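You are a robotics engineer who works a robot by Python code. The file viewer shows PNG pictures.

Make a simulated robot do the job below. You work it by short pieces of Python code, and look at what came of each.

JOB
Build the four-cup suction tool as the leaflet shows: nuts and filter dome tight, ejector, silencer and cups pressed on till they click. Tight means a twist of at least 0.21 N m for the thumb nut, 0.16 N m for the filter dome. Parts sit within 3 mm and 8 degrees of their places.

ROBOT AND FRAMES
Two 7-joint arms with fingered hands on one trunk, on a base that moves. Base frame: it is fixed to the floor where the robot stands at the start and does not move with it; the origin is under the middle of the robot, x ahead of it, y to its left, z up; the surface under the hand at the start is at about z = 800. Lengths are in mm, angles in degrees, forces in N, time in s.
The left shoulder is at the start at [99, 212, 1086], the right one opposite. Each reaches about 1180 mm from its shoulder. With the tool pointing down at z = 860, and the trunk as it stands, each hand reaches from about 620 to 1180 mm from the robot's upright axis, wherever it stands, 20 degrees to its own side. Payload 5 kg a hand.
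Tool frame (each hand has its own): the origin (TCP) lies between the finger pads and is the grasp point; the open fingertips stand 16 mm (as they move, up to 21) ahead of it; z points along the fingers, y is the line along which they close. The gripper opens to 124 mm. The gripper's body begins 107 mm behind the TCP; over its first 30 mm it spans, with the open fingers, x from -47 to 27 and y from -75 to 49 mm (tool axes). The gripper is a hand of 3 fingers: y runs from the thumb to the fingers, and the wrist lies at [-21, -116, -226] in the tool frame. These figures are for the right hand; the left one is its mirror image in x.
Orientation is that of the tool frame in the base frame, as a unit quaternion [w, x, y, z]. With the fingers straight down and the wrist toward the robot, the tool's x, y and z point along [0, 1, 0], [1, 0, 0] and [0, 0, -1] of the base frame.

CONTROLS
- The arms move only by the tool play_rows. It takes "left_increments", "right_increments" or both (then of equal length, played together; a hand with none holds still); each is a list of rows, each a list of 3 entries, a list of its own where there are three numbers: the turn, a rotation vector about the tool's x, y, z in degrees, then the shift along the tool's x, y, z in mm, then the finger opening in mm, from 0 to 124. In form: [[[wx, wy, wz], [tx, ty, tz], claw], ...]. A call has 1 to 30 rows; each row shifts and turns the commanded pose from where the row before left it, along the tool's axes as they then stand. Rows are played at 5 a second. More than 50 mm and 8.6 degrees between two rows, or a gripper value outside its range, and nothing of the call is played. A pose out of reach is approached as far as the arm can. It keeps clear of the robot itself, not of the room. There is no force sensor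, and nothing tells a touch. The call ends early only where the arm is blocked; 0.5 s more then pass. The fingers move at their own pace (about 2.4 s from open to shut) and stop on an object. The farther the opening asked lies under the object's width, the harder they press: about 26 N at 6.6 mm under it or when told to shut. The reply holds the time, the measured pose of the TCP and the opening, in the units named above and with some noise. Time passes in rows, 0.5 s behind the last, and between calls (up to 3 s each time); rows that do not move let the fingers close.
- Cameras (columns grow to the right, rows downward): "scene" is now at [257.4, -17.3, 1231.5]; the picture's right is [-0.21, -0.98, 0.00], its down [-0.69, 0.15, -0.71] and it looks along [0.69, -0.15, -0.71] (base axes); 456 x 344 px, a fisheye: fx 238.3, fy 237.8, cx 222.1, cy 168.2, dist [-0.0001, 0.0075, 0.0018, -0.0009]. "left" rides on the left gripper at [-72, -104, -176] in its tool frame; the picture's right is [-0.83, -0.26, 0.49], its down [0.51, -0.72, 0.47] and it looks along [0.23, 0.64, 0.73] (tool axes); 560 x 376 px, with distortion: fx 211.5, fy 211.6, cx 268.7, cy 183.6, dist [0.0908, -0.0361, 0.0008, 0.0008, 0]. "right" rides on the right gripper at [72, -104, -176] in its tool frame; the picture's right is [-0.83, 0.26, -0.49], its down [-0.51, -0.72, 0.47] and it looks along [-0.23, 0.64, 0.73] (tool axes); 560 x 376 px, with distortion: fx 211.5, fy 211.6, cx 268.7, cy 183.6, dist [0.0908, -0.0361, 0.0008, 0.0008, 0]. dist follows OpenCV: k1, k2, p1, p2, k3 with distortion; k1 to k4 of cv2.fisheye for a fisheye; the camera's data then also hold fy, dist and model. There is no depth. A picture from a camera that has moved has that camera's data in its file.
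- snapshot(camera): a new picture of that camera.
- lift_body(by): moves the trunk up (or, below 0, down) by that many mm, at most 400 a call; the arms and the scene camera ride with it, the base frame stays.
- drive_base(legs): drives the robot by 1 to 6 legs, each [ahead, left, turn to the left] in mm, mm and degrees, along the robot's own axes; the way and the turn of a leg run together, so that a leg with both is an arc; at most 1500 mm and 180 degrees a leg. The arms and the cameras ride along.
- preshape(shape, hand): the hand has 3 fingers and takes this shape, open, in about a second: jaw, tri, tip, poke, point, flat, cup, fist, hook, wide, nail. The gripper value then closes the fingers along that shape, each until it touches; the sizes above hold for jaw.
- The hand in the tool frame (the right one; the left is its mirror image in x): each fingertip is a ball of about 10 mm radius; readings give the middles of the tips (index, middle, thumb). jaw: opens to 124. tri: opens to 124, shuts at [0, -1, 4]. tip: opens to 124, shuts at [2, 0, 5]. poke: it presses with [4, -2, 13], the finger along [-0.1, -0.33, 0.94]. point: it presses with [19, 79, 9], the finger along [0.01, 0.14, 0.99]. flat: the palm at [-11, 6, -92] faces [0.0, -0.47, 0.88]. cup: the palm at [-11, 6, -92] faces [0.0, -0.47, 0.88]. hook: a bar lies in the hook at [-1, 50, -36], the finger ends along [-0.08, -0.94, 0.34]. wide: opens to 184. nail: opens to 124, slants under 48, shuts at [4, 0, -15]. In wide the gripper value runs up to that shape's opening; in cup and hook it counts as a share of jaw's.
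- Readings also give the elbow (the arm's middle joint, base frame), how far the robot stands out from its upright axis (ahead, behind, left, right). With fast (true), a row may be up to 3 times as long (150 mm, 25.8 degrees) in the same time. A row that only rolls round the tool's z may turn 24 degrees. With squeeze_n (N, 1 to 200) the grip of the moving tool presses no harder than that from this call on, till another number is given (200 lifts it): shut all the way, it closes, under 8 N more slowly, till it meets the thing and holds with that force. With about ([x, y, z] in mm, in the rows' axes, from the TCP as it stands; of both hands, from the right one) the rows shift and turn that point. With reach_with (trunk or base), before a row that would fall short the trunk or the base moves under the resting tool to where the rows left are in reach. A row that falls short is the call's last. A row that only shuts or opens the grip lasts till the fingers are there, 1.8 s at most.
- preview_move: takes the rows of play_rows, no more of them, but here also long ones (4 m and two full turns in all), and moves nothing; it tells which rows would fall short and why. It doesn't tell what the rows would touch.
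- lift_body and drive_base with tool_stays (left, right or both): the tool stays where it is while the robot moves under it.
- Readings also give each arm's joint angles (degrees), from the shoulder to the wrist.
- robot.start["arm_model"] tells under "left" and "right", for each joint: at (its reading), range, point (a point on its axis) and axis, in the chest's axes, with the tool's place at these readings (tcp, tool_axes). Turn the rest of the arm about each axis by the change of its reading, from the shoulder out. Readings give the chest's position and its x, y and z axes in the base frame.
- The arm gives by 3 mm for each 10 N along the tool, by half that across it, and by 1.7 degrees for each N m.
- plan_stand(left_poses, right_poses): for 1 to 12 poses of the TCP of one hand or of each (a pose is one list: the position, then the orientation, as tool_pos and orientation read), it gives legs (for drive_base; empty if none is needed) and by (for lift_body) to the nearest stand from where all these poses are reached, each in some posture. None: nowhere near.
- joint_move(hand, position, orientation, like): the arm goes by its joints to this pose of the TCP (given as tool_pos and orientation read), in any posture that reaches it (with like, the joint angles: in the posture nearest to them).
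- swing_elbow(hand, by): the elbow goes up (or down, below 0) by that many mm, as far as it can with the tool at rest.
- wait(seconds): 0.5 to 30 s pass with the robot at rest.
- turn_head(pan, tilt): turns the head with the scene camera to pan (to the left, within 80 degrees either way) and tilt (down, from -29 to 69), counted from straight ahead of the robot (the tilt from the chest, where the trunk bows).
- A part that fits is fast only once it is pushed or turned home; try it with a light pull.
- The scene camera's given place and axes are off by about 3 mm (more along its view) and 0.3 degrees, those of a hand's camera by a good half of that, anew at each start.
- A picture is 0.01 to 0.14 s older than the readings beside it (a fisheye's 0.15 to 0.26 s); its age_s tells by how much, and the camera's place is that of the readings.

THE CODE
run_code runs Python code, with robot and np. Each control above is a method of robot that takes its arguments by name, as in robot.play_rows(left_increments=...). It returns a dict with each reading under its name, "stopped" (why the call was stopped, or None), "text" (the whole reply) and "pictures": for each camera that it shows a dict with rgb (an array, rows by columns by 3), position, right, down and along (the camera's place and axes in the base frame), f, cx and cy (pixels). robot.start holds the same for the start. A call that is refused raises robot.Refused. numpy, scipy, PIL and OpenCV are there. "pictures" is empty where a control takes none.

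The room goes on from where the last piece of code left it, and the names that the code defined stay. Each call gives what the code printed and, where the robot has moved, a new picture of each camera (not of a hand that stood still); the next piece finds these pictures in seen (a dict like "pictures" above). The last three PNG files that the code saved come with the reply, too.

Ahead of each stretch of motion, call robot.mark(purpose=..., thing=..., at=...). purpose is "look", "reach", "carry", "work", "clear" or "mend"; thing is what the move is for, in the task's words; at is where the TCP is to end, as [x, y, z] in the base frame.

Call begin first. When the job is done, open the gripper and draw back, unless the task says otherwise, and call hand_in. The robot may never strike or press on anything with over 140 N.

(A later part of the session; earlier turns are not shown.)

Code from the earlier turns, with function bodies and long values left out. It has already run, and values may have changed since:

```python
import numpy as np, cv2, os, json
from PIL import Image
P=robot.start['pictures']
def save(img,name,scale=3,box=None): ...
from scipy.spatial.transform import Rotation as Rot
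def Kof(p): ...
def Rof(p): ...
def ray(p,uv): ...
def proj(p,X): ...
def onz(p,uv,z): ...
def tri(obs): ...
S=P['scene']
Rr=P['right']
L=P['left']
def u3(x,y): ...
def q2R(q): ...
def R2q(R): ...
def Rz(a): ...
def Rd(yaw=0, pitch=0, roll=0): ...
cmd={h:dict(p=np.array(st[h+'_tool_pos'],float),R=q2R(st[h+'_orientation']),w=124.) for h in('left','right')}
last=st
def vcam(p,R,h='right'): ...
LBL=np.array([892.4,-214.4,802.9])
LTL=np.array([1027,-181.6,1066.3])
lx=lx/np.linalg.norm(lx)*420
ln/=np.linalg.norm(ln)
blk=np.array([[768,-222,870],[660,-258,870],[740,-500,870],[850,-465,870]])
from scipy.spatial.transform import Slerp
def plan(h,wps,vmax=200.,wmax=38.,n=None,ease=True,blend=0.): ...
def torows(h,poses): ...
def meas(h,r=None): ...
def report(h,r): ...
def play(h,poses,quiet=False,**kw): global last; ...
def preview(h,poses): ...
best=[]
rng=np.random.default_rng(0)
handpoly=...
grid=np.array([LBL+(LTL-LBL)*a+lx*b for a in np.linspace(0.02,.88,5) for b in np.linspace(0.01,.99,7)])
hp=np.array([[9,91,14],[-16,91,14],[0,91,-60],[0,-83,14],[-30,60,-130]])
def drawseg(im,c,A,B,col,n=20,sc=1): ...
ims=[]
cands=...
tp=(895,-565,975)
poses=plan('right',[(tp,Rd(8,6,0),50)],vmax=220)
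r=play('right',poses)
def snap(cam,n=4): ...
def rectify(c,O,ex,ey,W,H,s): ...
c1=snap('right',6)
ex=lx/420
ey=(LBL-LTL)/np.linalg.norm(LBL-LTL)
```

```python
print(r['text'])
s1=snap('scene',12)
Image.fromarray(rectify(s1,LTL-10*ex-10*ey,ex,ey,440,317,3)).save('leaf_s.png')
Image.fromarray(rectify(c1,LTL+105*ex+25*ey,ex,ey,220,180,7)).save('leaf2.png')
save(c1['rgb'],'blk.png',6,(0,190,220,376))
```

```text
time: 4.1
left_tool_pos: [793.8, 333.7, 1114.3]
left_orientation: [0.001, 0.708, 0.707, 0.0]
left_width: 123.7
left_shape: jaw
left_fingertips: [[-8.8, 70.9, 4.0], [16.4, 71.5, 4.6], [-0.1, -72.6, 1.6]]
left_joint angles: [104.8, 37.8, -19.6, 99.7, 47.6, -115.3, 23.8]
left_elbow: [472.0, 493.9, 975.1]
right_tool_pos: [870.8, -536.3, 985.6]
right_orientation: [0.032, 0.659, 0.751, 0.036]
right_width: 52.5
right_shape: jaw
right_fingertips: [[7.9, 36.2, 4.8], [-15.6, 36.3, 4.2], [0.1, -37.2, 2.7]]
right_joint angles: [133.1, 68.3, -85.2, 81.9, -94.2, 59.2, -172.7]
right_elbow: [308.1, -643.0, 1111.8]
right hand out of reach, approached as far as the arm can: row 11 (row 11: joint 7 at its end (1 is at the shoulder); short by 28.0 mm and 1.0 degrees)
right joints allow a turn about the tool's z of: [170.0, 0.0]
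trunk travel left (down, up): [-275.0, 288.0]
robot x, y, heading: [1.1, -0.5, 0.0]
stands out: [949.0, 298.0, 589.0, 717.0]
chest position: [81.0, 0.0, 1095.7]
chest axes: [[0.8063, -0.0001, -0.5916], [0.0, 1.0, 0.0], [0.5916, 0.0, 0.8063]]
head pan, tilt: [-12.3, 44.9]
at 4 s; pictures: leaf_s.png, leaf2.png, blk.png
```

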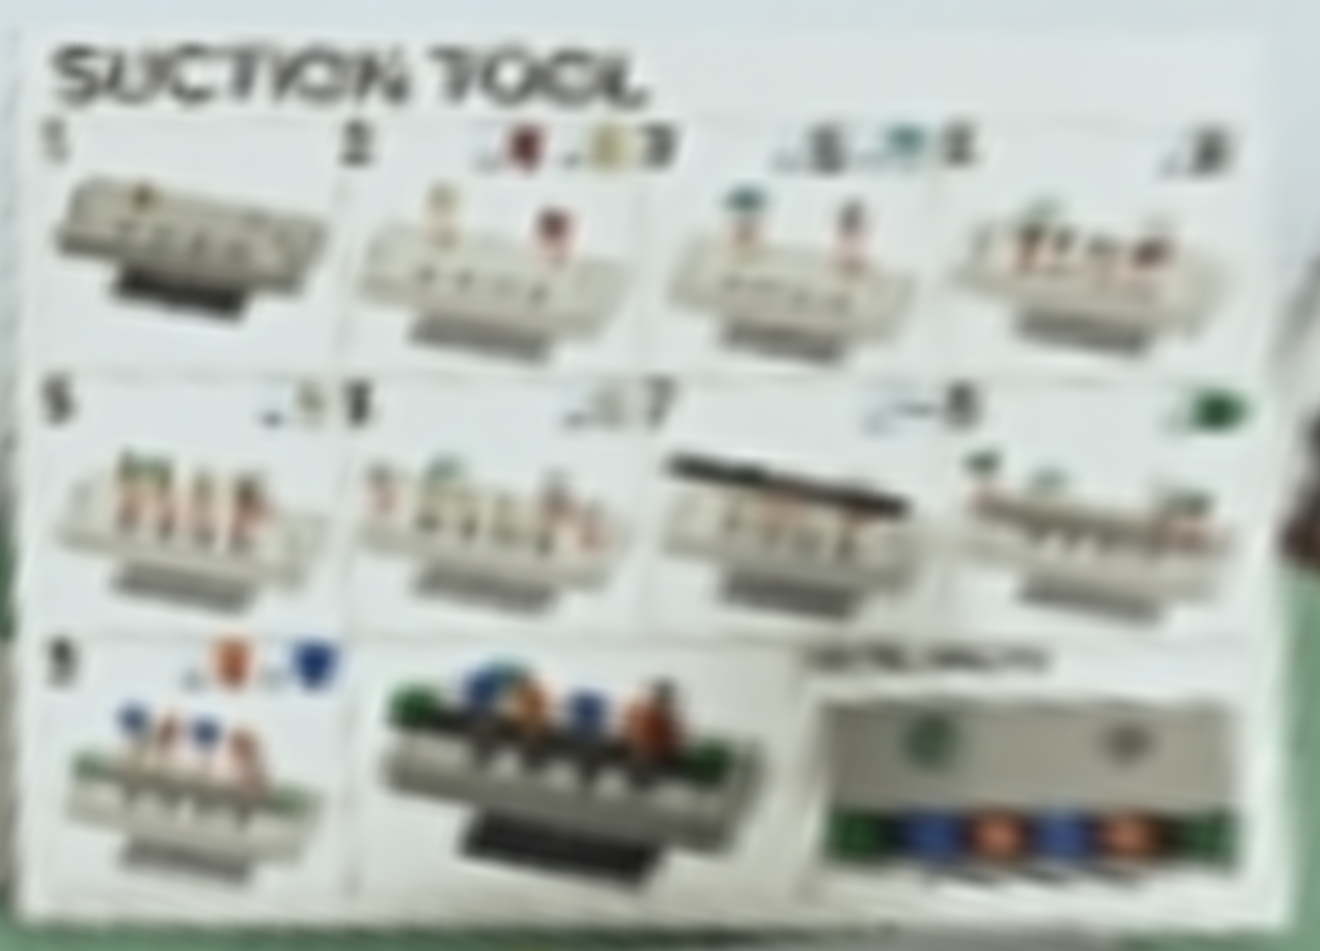

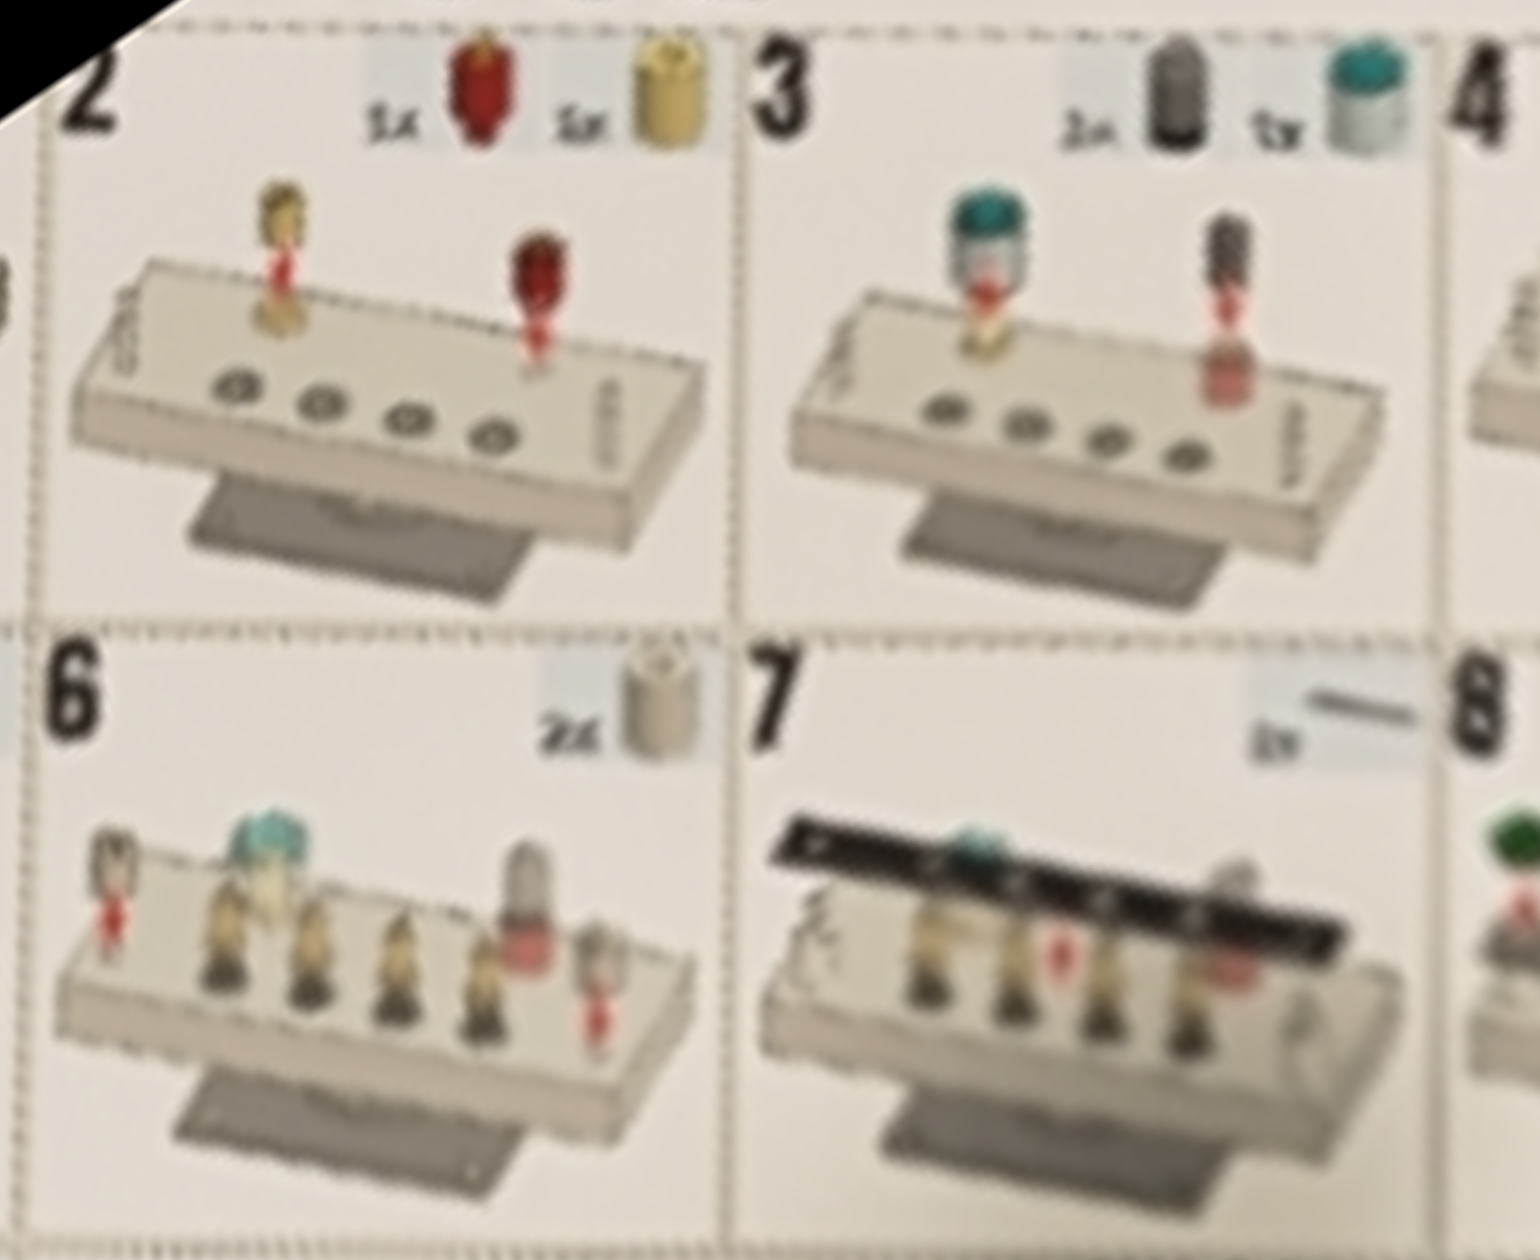

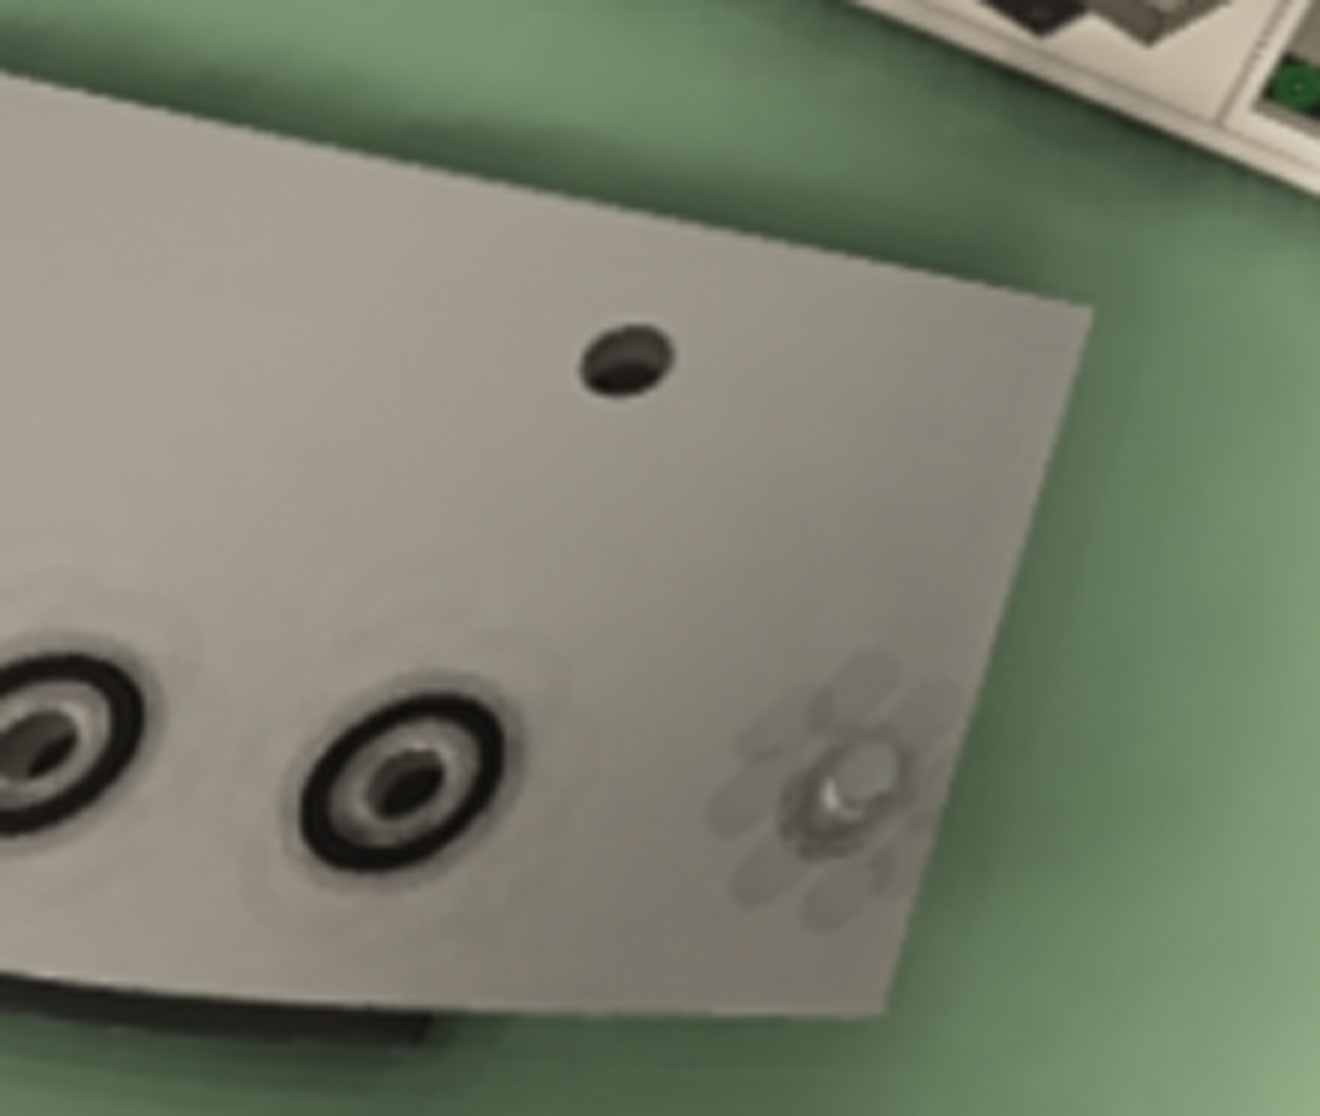

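```python
AM=robot.start['arm_model']
def fk_chest(h,q):
    m=AM[h];R=np.eye(3);t=np.zeros(3);pts=[];axs=[]
    for i in range(7):
        a=np.array(m['axis'][i]);a=a/np.linalg.norm(a);c=np.array(m['point'][i])
        pts.append(R@c+t);axs.append(R@a)
        Ri=Rot.from_rotvec(a*np.radians(q[i]-m['at'][i])).as_matrix()
        t=t+R@(c-Ri@c);R=R@Ri
    return R@np.array(m['tcp'])+t,R@np.array(m['tool_axes']).T,np.array(pts),np.array(axs)
def chest(r=None):
    r=r or last; return np.array(r['chest position']),np.array(r['chest axes']).T
def fk(h,q,ch=None):
    cp,cR=ch or chest();p,R,pts,axs=fk_chest(h,q);return cp+cR@p,cR@R,cp+pts@cR.T,axs@cR.T
p_,R_,pts_,_=fk('right',last['right_joint angles']);print(p_,last['right_tool_pos'],pts_[3],last['right_elbow'])
def ik(h,p,R,q0,ch=None,iters=150,center=0.0):
    q=np.array(q0,float);rg=np.array(AM[h]['range']);lo,hi=rg[:,0]+2,rg[:,1]-2
    for it in range(iters):
        pp,RR,pts,axs=fk(h,q,ch)
        e=np.r_[(np.array(p)-pp)/300,Rot.from_matrix(R@RR.T).as_rotvec()]
        if np.linalg.norm(e)<1e-3 and (it>15 or not center): break
        J=np.vstack([np.cross(axs,pp-pts).T/300,axs.T]);free=np.ones(7)
        for k in range(3):
            Jf=J*free;Ji=Jf.T@np.linalg.inv(Jf@Jf.T+1e-4*np.eye(6));dq=Ji@e
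            if center and it<iters-30:
                x=(q-(lo+hi)/2)/((hi-lo)/2); dq+=(np.eye(7)-Ji@Jf)@(-center*x**3*free)
            blk_=((q<=lo+1e-6)&(dq<0))|((q>=hi-1e-6)&(dq>0))
            if not (blk_&(free>0)).any(): break
            free[blk_]=0
        dq=np.degrees(dq*free);dq*=min(1,12/max(1e-9,np.abs(dq).max()));q=np.clip(q+dq,lo,hi)
    return q,np.linalg.norm(e)
places={'dome':(762,-293,900),'studL':(685,-265,910),'studR':(765,-500,910),'ejhole':(810,-425,890),'hole1':(708,-317,890),'red':(1034,44,835),'sil':(1000,140,840),'orangeR':(1050,0,835),'nutL':(700,130,830),'bar':(560,-50,820),'plL':(810,150,840)}
def yawrange(h,p,q0,ch=None,y0=0):
    q,e=ik(h,p,Rd(y0),q0,ch,center=.2)
    if e>3e-3: return None
    out=[]
    for sg in(-1,1):
        qq=q.copy();y=y0
        while abs(y)<200:
            q2,e=ik(h,p,Rd(y+sg*10),qq,ch,iters=50,center=.1)
            if e>3e-3: break
            qq=q2;y+=sg*10
        out.append(y)
    return out,q.round().astype(int).tolist()
qa=[114.5,51.4,-38.5,110,-109.9,90,-126.1];qb=[114.5,51.4,-38.5,110,70,-90,54]
for k,p in places.items():
    print(k,'A',yawrange('right',p,qa,y0=15),'B',yawrange('right',p,qb,y0=15))
```

```text
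[ 867.3 -536.4  986.2] [870.8, -536.3, 985.6] [ 305.4 -643.  1111.9] [308.1, -643.0, 1111.8]
dome A ([-205, 25], [110, 64, -64, 112, -112, 71, -148]) B ([-135, 205], [100, 61, -51, 112, 65, -76, 30])
studL A ([-205, 35], [107, 68, -60, 124, -113, 75, -140]) B ([-115, 205], [99, 66, -50, 124, 66, -78, 38])
studR A None B ([-155, 175], [91, 73, -41, 98, 79, -70, 5])
ejhole A ([-205, 15], [106, 67, -60, 97, -104, 66, -167]) B ([-155, 175], [96, 64, -46, 97, 72, -71, 11])
hole1 A ([-205, 25], [103, 71, -58, 119, -111, 70, -148]) B ([-125, 205], [94, 69, -48, 119, 67, -74, 31])
red A ([-55, 25], [124, 11, -88, 53, -111, 57, -148]) B ([-55, 65], [113, 9, -62, 53, 48, -68, 25])
sil A ([-45, 35], [125, 5, -90, 54, -114, 59, -139]) B ([-45, 65], [114, 3, -65, 54, 46, -70, 33])
orangeR A ([-55, 25], [123, 14, -87, 51, -110, 56, -153]) B ([-55, 55], [113, 10, -60, 51, 50, -67, 20])
nutL A ([-205, 65], [124, 22, -91, 112, -129, 80, -102]) B ([-115, 205], [110, 21, -76, 112, 44, -90, 68])
bar A ([-205, 65], [112, 48, -82, 141, -134, 87, -104]) B ([-65, 205], [102, 46, -70, 141, 44, -93, 71])
plL A ([-135, 55], [125, 17, -91, 94, -125, 72, -113]) B ([-125, 185], [111, 15, -72, 94, 44, -84, 57])
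at 4 s; pictures: none, as the robot has not moved
```

```python
def hray(c,uv):
    d=ray(c,uv); return np.array(c['position'][:2]),d[:2]/np.linalg.norm(d[:2])
def xy2(obs):
    A=np.zeros((2,2));b=np.zeros(2)
    for c,uv in obs:
        o,d=hray(c,uv);M=np.eye(2)-np.outer(d,d);A+=M;b+=M@o
    return np.linalg.solve(A,b)
d=xy2([(S,u3(1000,10)),(S,u3(968,190)),(Rr,u3(1670,222)),(Rr,u3(1320,428))]);print('door',d,d@[.933,.361])
for uv in [(48,95),(300,185),(640,325),(760,372)]:
    X=onz(Rr,u3(*uv),800);print(X,X[:2]@[.933,.361])
for uv in [(893,655),(1050,490),(1250,270),(1490,10)]:
    X=onz(L,u3(*uv),800);print('L',X,X[:2]@[.933,.361])
save(s1['rgb'],'a.png',8,(300,0,456,130))
l1=snap('left',8)
save(l1['rgb'],'b.png',6,(330,70,560,260))
save(s1['rgb'],'c.png',10,(105,85,225,200))
```

```text
door [ 1860.4 -1207.4] 1299.8478038578664
[967.3 373.9 800. ] 1037.5259436677252
[1029.   227.4  800. ] 1042.193378872214
[1127.5  -50.2  800. ] 1033.8047883736451
[1178.8 -185.7  800. ] 1032.745306286399
L [963.2 373.4 800. ] 1033.479374222486
L [1032.6  186.7  800. ] 1030.8693031457315
L [1129.7  -47.5  800. ] 1036.8152372673117
L [1241.5 -333.7  800. ] 1037.831476420237
at 4 s; pictures: a.png, b.png, c.png
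```

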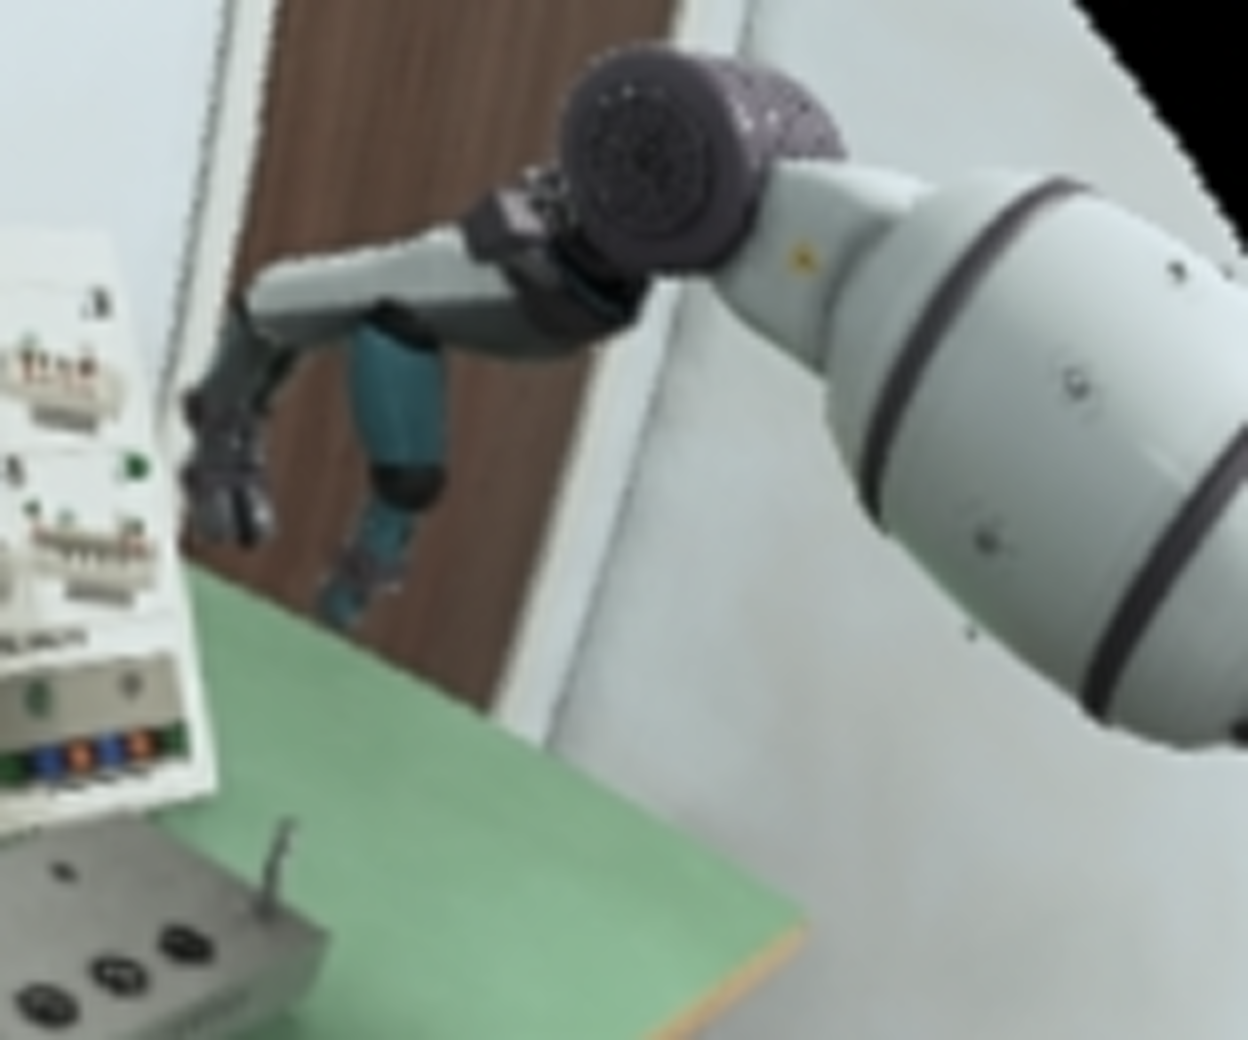

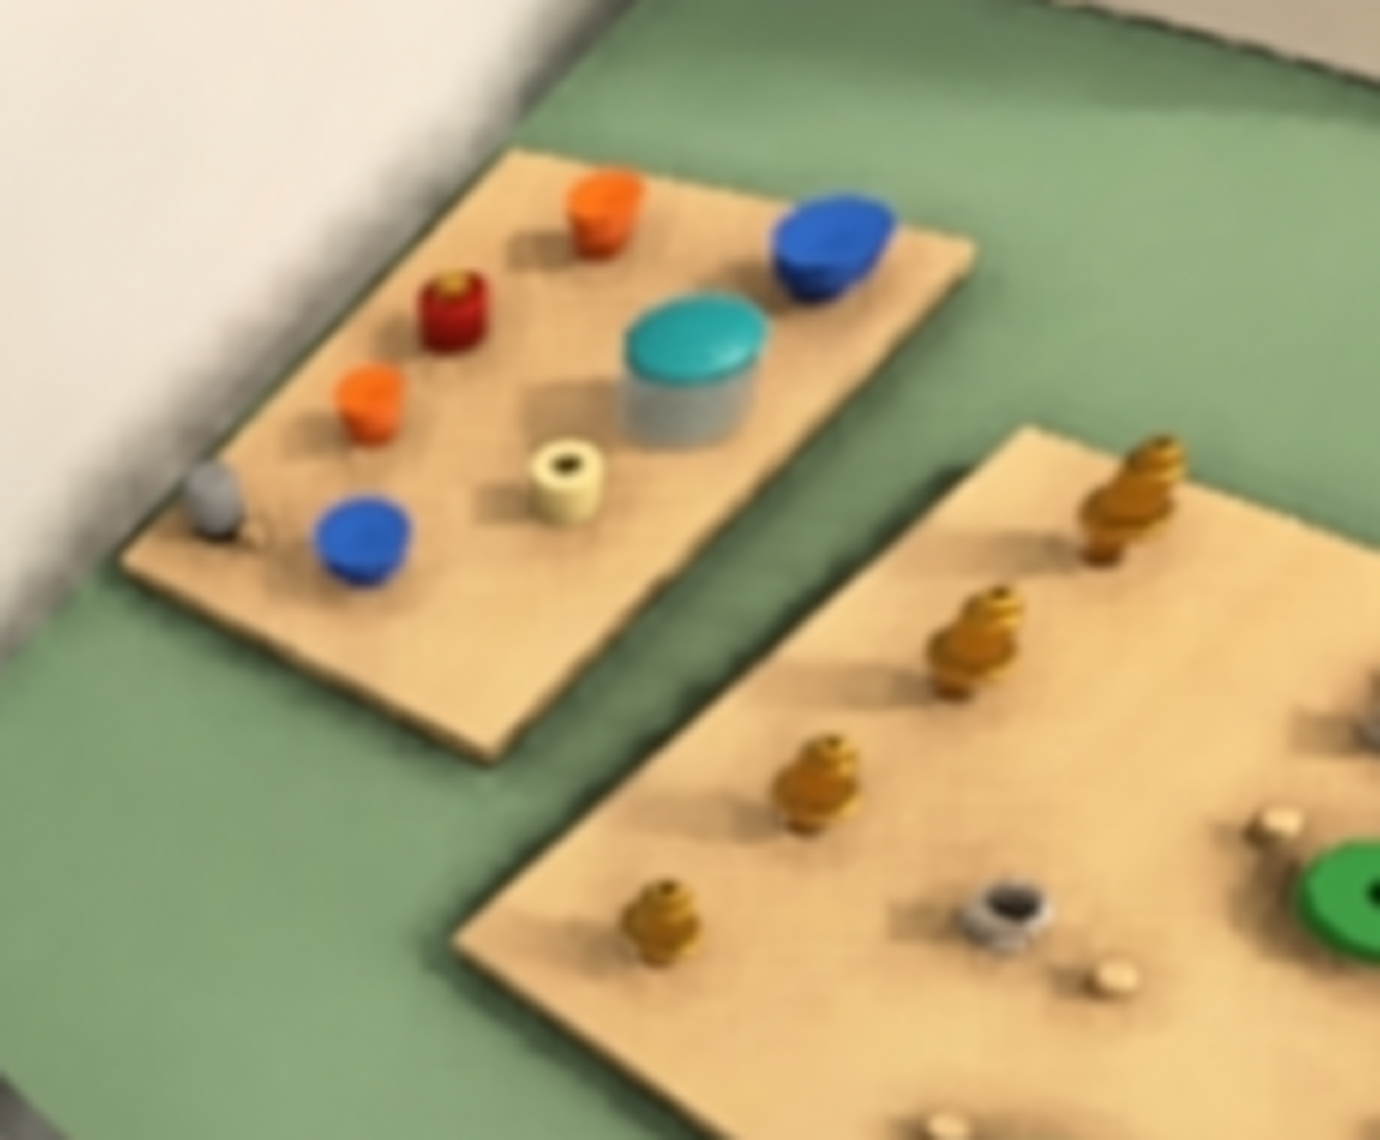

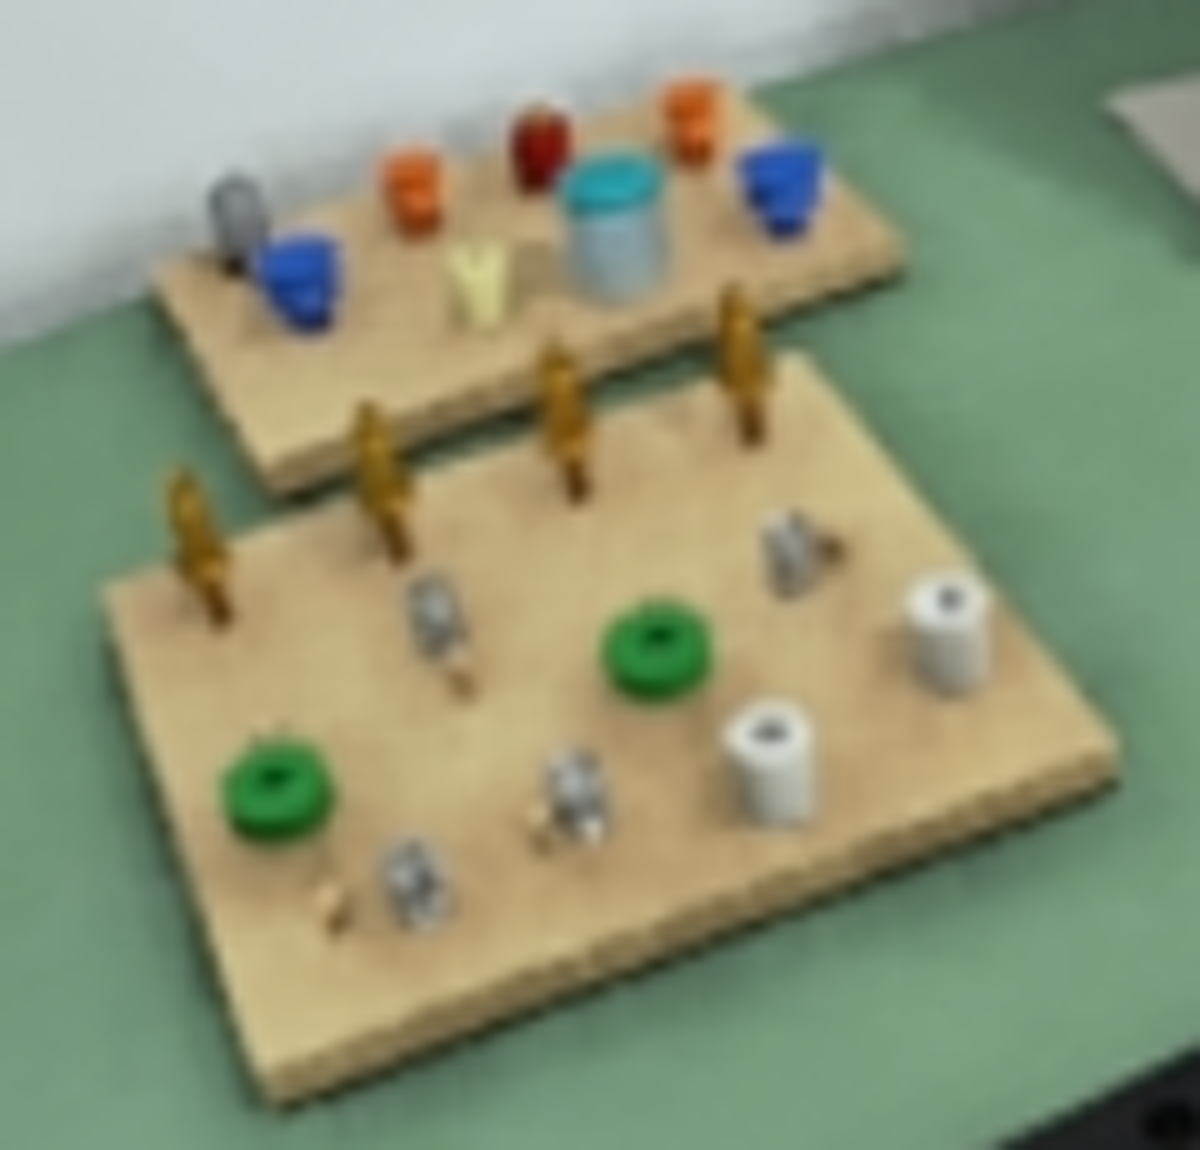

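```python
save(c1['rgb'],'a.png',4,(330,80,560,376))
for uv in [(1155,412),(1260,505),(1366,600)]:
    print('skirt',onz(S,u3(*uv),0),onz(S,u3(*uv),0)[:2]@[.361,-.933])
ql=[104.4,37.8,-19.6,99.8,47.5,-100.0,23.8]
cp,cR=chest()
for dy,dx in((0,0),(-200,40),(-300,80)):
    print('base shift',dx,dy)
    for k,p in places.items():
        print('  ',k,yawrange('left',p,ql,ch=(cp+[dx,dy,0],cR),y0=0))
```

```text
skirt [ 1557. -2031.     0.] 2457.0155765912746
skirt [ 1065.8 -2132.8     0. ] 2374.607994227631
skirt [  608.6 -2286.7     0. ] 2353.1950568284665
base shift 0 0
   dome ([-150, 70], [113, -4, -70, 84, 37, -101, 73])
   studL ([-200, 100], [120, 1, -78, 98, 47, -104, 86])
   studR None
   ejhole ([-90, 0], [125, -21, -84, 52, 50, -84, 73])
   hole1 ([-170, 60], [115, -6, -74, 89, 39, -103, 81])
   red ([-70, 70], [106, 12, -50, 60, 33, -77, 34])
   sil ([-80, 100], [102, 23, -47, 72, 37, -80, 32])
   orangeR ([-60, 50], [109, 6, -50, 52, 32, -75, 34])
   nutL ([-200, 110], [92, 44, -53, 125, 41, -96, 61])
   bar ([-200, 60], [110, 27, -81, 134, 43, -108, 95])
   plL ([-200, 130], [95, 39, -51, 108, 41, -91, 50])
base shift 40 -200
   dome ([-200, 120], [112, 20, -69, 111, 44, -104, 75])
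   studL ([-200, 100], [120, 26, -76, 123, 53, -104, 87])
   studR ([-170, 70], [116, -4, -73, 88, 41, -103, 79])
   ejhole ([-180, 100], [111, 3, -68, 91, 37, -102, 71])
   hole1 ([-200, 110], [116, 19, -76, 116, 48, -104, 86])
   red ([-80, 110], [100, 30, -43, 73, 40, -78, 25])
   sil ([-90, 130], [96, 38, -39, 78, 45, -78, 21])
   orangeR ([-80, 100], [102, 25, -44, 69, 38, -78, 27])
   nutL ([-200, 110], [69, 66, -28, 128, 52, -82, 46])
   bar None
   plL ([-200, 140], [81, 58, -34, 111, 51, -82, 36])
base shift 80 -300
   dome ([-200, 110], [111, 33, -67, 123, 48, -103, 76])
   studL ([-200, 90], [116, 39, -72, 134, 55, -104, 85])
   studR ([-200, 110], [119, 9, -77, 106, 48, -104, 86])
   ejhole ([-200, 120], [110, 16, -68, 107, 41, -104, 74])
   hole1 ([-200, 90], [115, 32, -74, 129, 51, -104, 86])
   red ([-90, 130], [95, 39, -39, 79, 45, -78, 21])
   sil ([-90, 140], [92, 47, -34, 80, 50, -77, 15])
   orangeR ([-90, 120], [97, 35, -41, 77, 43, -78, 23])
   nutL ([-200, 120], [36, 77, 4, 127, 60, -71, 38])
   bar None
   plL ([-190, 140], [68, 67, -21, 111, 58, -76, 29])
at 4 s; pictures: a.png
```

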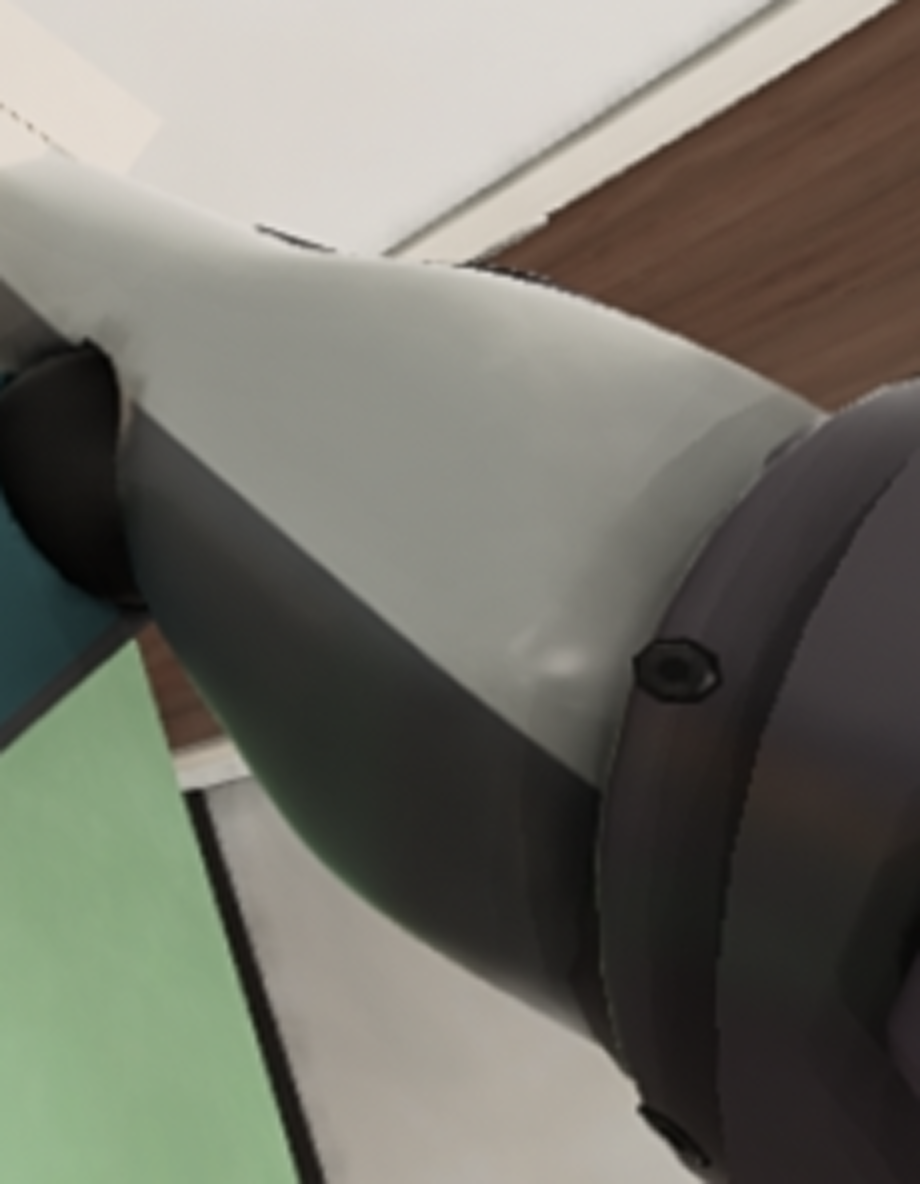

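```python
def cr(x,y,box,sc): return (box[0]+(x+.5)/sc-.5,box[1]+(y+.5)/sc-.5)
b=(330,80)
for c,uvs in [(S,[u3(1000,10),u3(968,190)]),(Rr,[u3(1670,222),u3(1320,428)]),(c1,[cr(895,5,b,4),cr(560,212,b,4)])]:
    for uv in uvs:
        o,d=hray(c,uv);print(o,np.degrees(np.arctan2(d[1],d[0])))
d=xy2([(S,u3(1000,10)),(S,u3(968,190)),(Rr,u3(1670,222)),(Rr,u3(1320,428)),(c1,cr(895,5,b,4)),(c1,cr(560,212,b,4))]);print('door L',d,d@[.933,.361])
d=xy2([(S,u3(1110,150)),(S,u3(1088,262)),(c1,cr(172,748,b,4)),(c1,cr(225,738,b,4))]);print('door R',d,d@[.933,.361])
for uv in [(185,795),(300,1180)]: print(onz(c1,cr(*uv,b,4),0))
print(tri([(S,u3(1155,414)),(c1,cr(212,905,b,4))]))
save(l1['rgb'],'b.png',5,(120,250,330,376))
```

```text
[257.4 -17.3] -36.6159735878281
[257.4 -17.3] -36.58278531056034
[ 546.2 -163.7] -38.325123803734655
[ 546.2 -163.7] -38.57234920224443
[ 739.8 -479.1] -31.926951663145687
[ 739.8 -479.1] -31.891882360109616
door L [ 1666.3 -1057.5] 1172.8467125650586
door R [ 1411.5 -1250. ] 865.7129218330793
[ 1854.8 -1873.1     0. ]
[ 1323.3 -2071.7     0. ]
(array([ 1576. , -1924.4,    33.2]), [7.29, 13.84])
at 4 s; pictures: b.png
```

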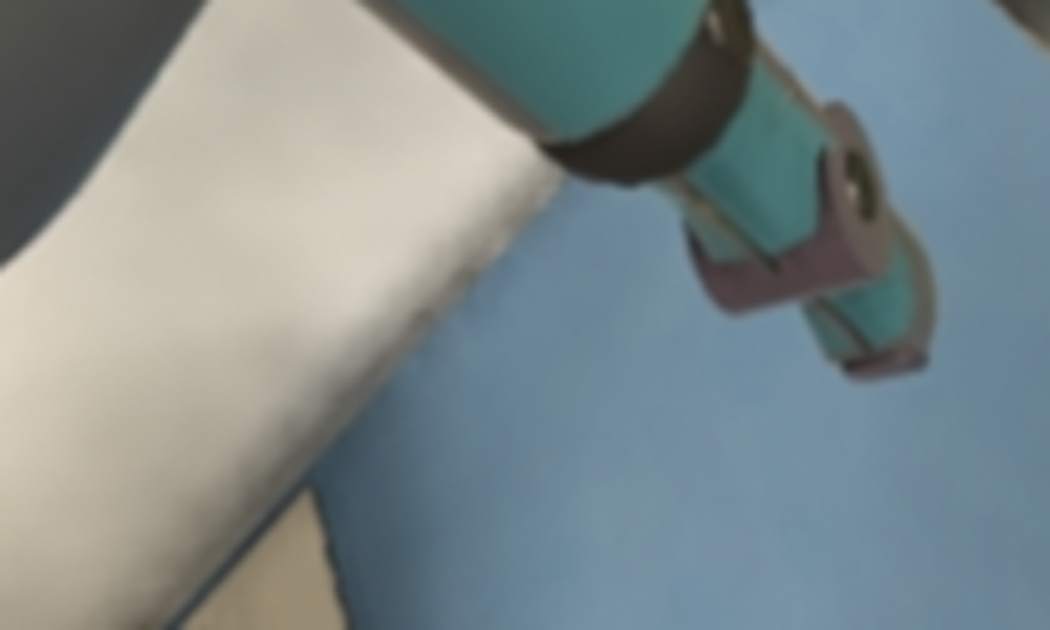

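```python
def topview(c,z,x0,x1,y0,y1,s):
    # image: up = +x, left = +y
    return rectify(c,[x1,y1,z],np.array([0,-1.,0]),np.array([-1.,0,0]),y1-y0,x1-x0,s)
for uv in [(496,679),(566,644),(617,618),(666,593),(712,568),(771,539)]: print('bar',onz(S,u3(*uv),822))
for uv in [(886,392),(916,379),(942,368),(967,357),(923,329),(848,412),(1001,343)]: print('blk',onz(S,u3(*uv),868))
b=(0,190)
print(tri([(S,u3(967,357)),(c1,cr(402,782,b,6))]),tri([(S,u3(923,329)),(c1,cr(627,360,b,6))]))
barc=(onz(S,u3(496,679),822)+onz(S,u3(771,539),822))/2;print(barc)
def margin(h,p,R,ch,q0):
    q,e=ik(h,p,R,q0,ch,center=.3);rg=np.array(AM[h]['range'])
    return (None if e>3e-3 else int(np.minimum(q-rg[:,0],rg[:,1]-q).min())),q.round().astype(int).tolist()
tests=[('bar',(barc[0],barc[1],825),21),('barup',(barc[0],barc[1],960),21),('barblk',(728,-378,910),19),('barblkup',(728,-378,970),19),('studR',(765,-500,910),20),('studR',(765,-500,910),-120),('studL',(685,-265,910),50),('red',(1034,44,830),-45),('sil',(1000,140,840),-45),('h1up',(708,-317,960),-15),('nutL',(700,130,830),0)]
for dx,dy in((-40,-200),(0,-200),(-40,-260),(0,-260)):
    print(dx,dy)
    for k,p,y in tests: print('   ',k,y,*margin('left',p,Rd(y),(cp+[dx,dy,0],cR),ql))
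```

```text
bar [521.8  43.3 822. ]
bar [541.6  -7.5 822. ]
bar [556.6 -46.  822. ]
bar [571.5 -84.7 822. ]
bar [ 587.4 -123.4  822. ]
bar [ 605.9 -176.   822. ]
blk [ 714.3 -318.3  868. ]
blk [ 729.1 -358.   868. ]
blk [ 742.6 -395.2  868. ]
blk [ 757.4 -434.4  868. ]
blk [ 814.1 -412.7  868. ]
blk [ 692.6 -270.5  868. ]
blk [ 778.2 -492.6  868. ]
(array([ 755.6, -435. ,  868.3]), [0.54, 2.15]) (array([ 813.6, -413.4,  867.6]), [0.26, 0.84])
[563.8 -66.4 822. ]
-40 -200
    bar 21 6 [107, 48, -75, 137, 45, -108, 98]
    barup 21 6 [129, 48, -77, 136, 65, -109, 100]
    barblk 19 9 [123, 7, -80, 92, 50, -106, 95]
    barblkup 19 9 [130, 7, -81, 91, 57, -105, 95]
    studR 20 10 [121, -10, -76, 70, 41, -104, 89]
    studR -120 10 [119, -13, -57, 39, 93, -93, -69]
    studL 50 3 [136, 14, -95, 101, 72, -112, 131]
    red -45 16 [117, 13, -33, 19, 63, -72, -51]
    sil -45 29 [112, 23, -34, 32, 67, -77, -49]
    h1up -15 22 [120, 20, -70, 105, 55, -92, 62]
    nutL 0 27 [83, 62, -40, 117, 52, -80, 43]
0 -200
    bar 21 None [106, 48, -74, 142, 45, -112, 101]
    barup 21 3 [132, 49, -79, 141, 69, -110, 105]
    barblk 19 8 [127, 8, -84, 98, 55, -106, 102]
    barblkup 19 9 [133, 8, -84, 97, 61, -106, 101]
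    studR 20 9 [124, -8, -80, 76, 48, -106, 96]
    studR -120 15 [117, -8, -61, 53, 96, -90, -61]
    studL 50 3 [138, 15, -96, 106, 76, -112, 137]
    red -45 40 [108, 22, -39, 44, 67, -75, -37]
    sil -45 36 [105, 31, -37, 49, 71, -78, -40]
    h1up -15 20 [121, 21, -72, 110, 56, -94, 67]
    nutL 0 21 [79, 65, -37, 122, 52, -80, 45]
-40 -260
    bar 21 5 [98, 56, -64, 139, 43, -106, 90]
    barup 21 7 [124, 56, -71, 137, 64, -107, 92]
    barblk 19 9 [123, 14, -79, 98, 50, -106, 94]
    barblkup 19 9 [130, 14, -81, 97, 57, -105, 94]
    studR 20 9 [121, -2, -77, 79, 44, -105, 90]
    studR -120 18 [117, -5, -59, 50, 96, -94, -66]
    studL 50 2 [135, 22, -94, 106, 70, -112, 129]
    red -45 None [117, 15, -23, 16, 55, -74, -56]
    sil -45 13 [118, 22, -29, 16, 64, -77, -61]
    h1up -15 23 [118, 27, -68, 109, 56, -92, 59]
    nutL 0 30 [77, 66, -34, 114, 55, -76, 36]
0 -260
    bar 21 None [88, 53, -54, 142, 41, -113, 87]
    barup 21 None [124, 58, -69, 142, 66, -110, 96]
    barblk 19 9 [126, 15, -84, 104, 55, -106, 101]
    barblkup 19 9 [133, 15, -83, 103, 61, -106, 100]
    studR 20 9 [124, 0, -82, 85, 50, -106, 97]
    studR -120 22 [115, -1, -61, 61, 98, -91, -59]
    studL 50 2 [137, 22, -95, 111, 73, -112, 134]
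    red -45 37 [109, 24, -36, 39, 68, -76, -44]
    sil -45 35 [107, 31, -34, 43, 71, -80, -47]
    h1up -15 21 [120, 28, -70, 115, 57, -93, 64]
    nutL 0 24 [72, 70, -30, 119, 56, -75, 39]
at 4 s; pictures: none, as the robot has not moved
```

```python
for dx,dy,dz in((0,-240,100),(0,-240,180)):
    print(dx,dy,dz)
    for k,p,y in tests: print('   ',k,y,*margin('left',p,Rd(y),(cp+[dx,dy,dz],cR),ql))
lp=[list(p)+R2q(Rd(y)) for k,p,y in tests]
try:
    r_=robot.plan_stand(left_poses=[[float(v) for v in x] for x in lp]); print(r_)
except Exception as e: print(e)
```

```text
0 -240 100
    bar 21 3 [71, 48, -52, 140, 22, -109, 82]
    barup 21 None [103, 52, -64, 142, 49, -113, 94]
    barblk 19 7 [112, 12, -80, 102, 40, -107, 98]
    barblkup 19 8 [121, 13, -83, 103, 50, -106, 101]
    studR 20 8 [110, -3, -77, 82, 34, -106, 93]
    studR -120 20 [109, -2, -63, 59, 93, -87, -64]
    studL 50 2 [126, 20, -96, 110, 63, -112, 136]
    red -45 34 [103, 22, -35, 37, 67, -70, -47]
    sil -45 39 [101, 29, -33, 42, 70, -74, -50]
    h1up -15 22 [108, 26, -69, 115, 46, -92, 63]
    nutL 0 25 [60, 64, -27, 118, 45, -71, 40]
0 -240 180
    bar 21 8 [54, 42, -43, 136, 8, -103, 73]
    barup 21 None [89, 53, -63, 142, 35, -109, 92]
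    barblk 19 4 [92, 9, -67, 100, 18, -110, 84]
    barblkup 19 6 [108, 12, -78, 102, 36, -108, 96]
    studR 20 9 [95, -6, -68, 80, 15, -106, 84]
    studR -120 19 [103, -3, -63, 56, 90, -84, -68]
    studL 50 2 [116, 20, -94, 108, 53, -113, 135]
    red -45 25 [101, 18, -32, 28, 66, -64, -54]
    sil -45 32 [98, 26, -30, 35, 69, -69, -56]
    h1up -15 24 [97, 25, -67, 114, 36, -91, 59]
    nutL 0 29 [52, 58, -25, 114, 38, -66, 37]
{'stopped': None, 'text': 'legs: [[75.0, -75.0, 0.0]]\nby: 0.0', 'legs': [[75.0, -75.0, 0.0]], 'by': 0.0, 'pictures': {}}
at 4 s; pictures: scene
```

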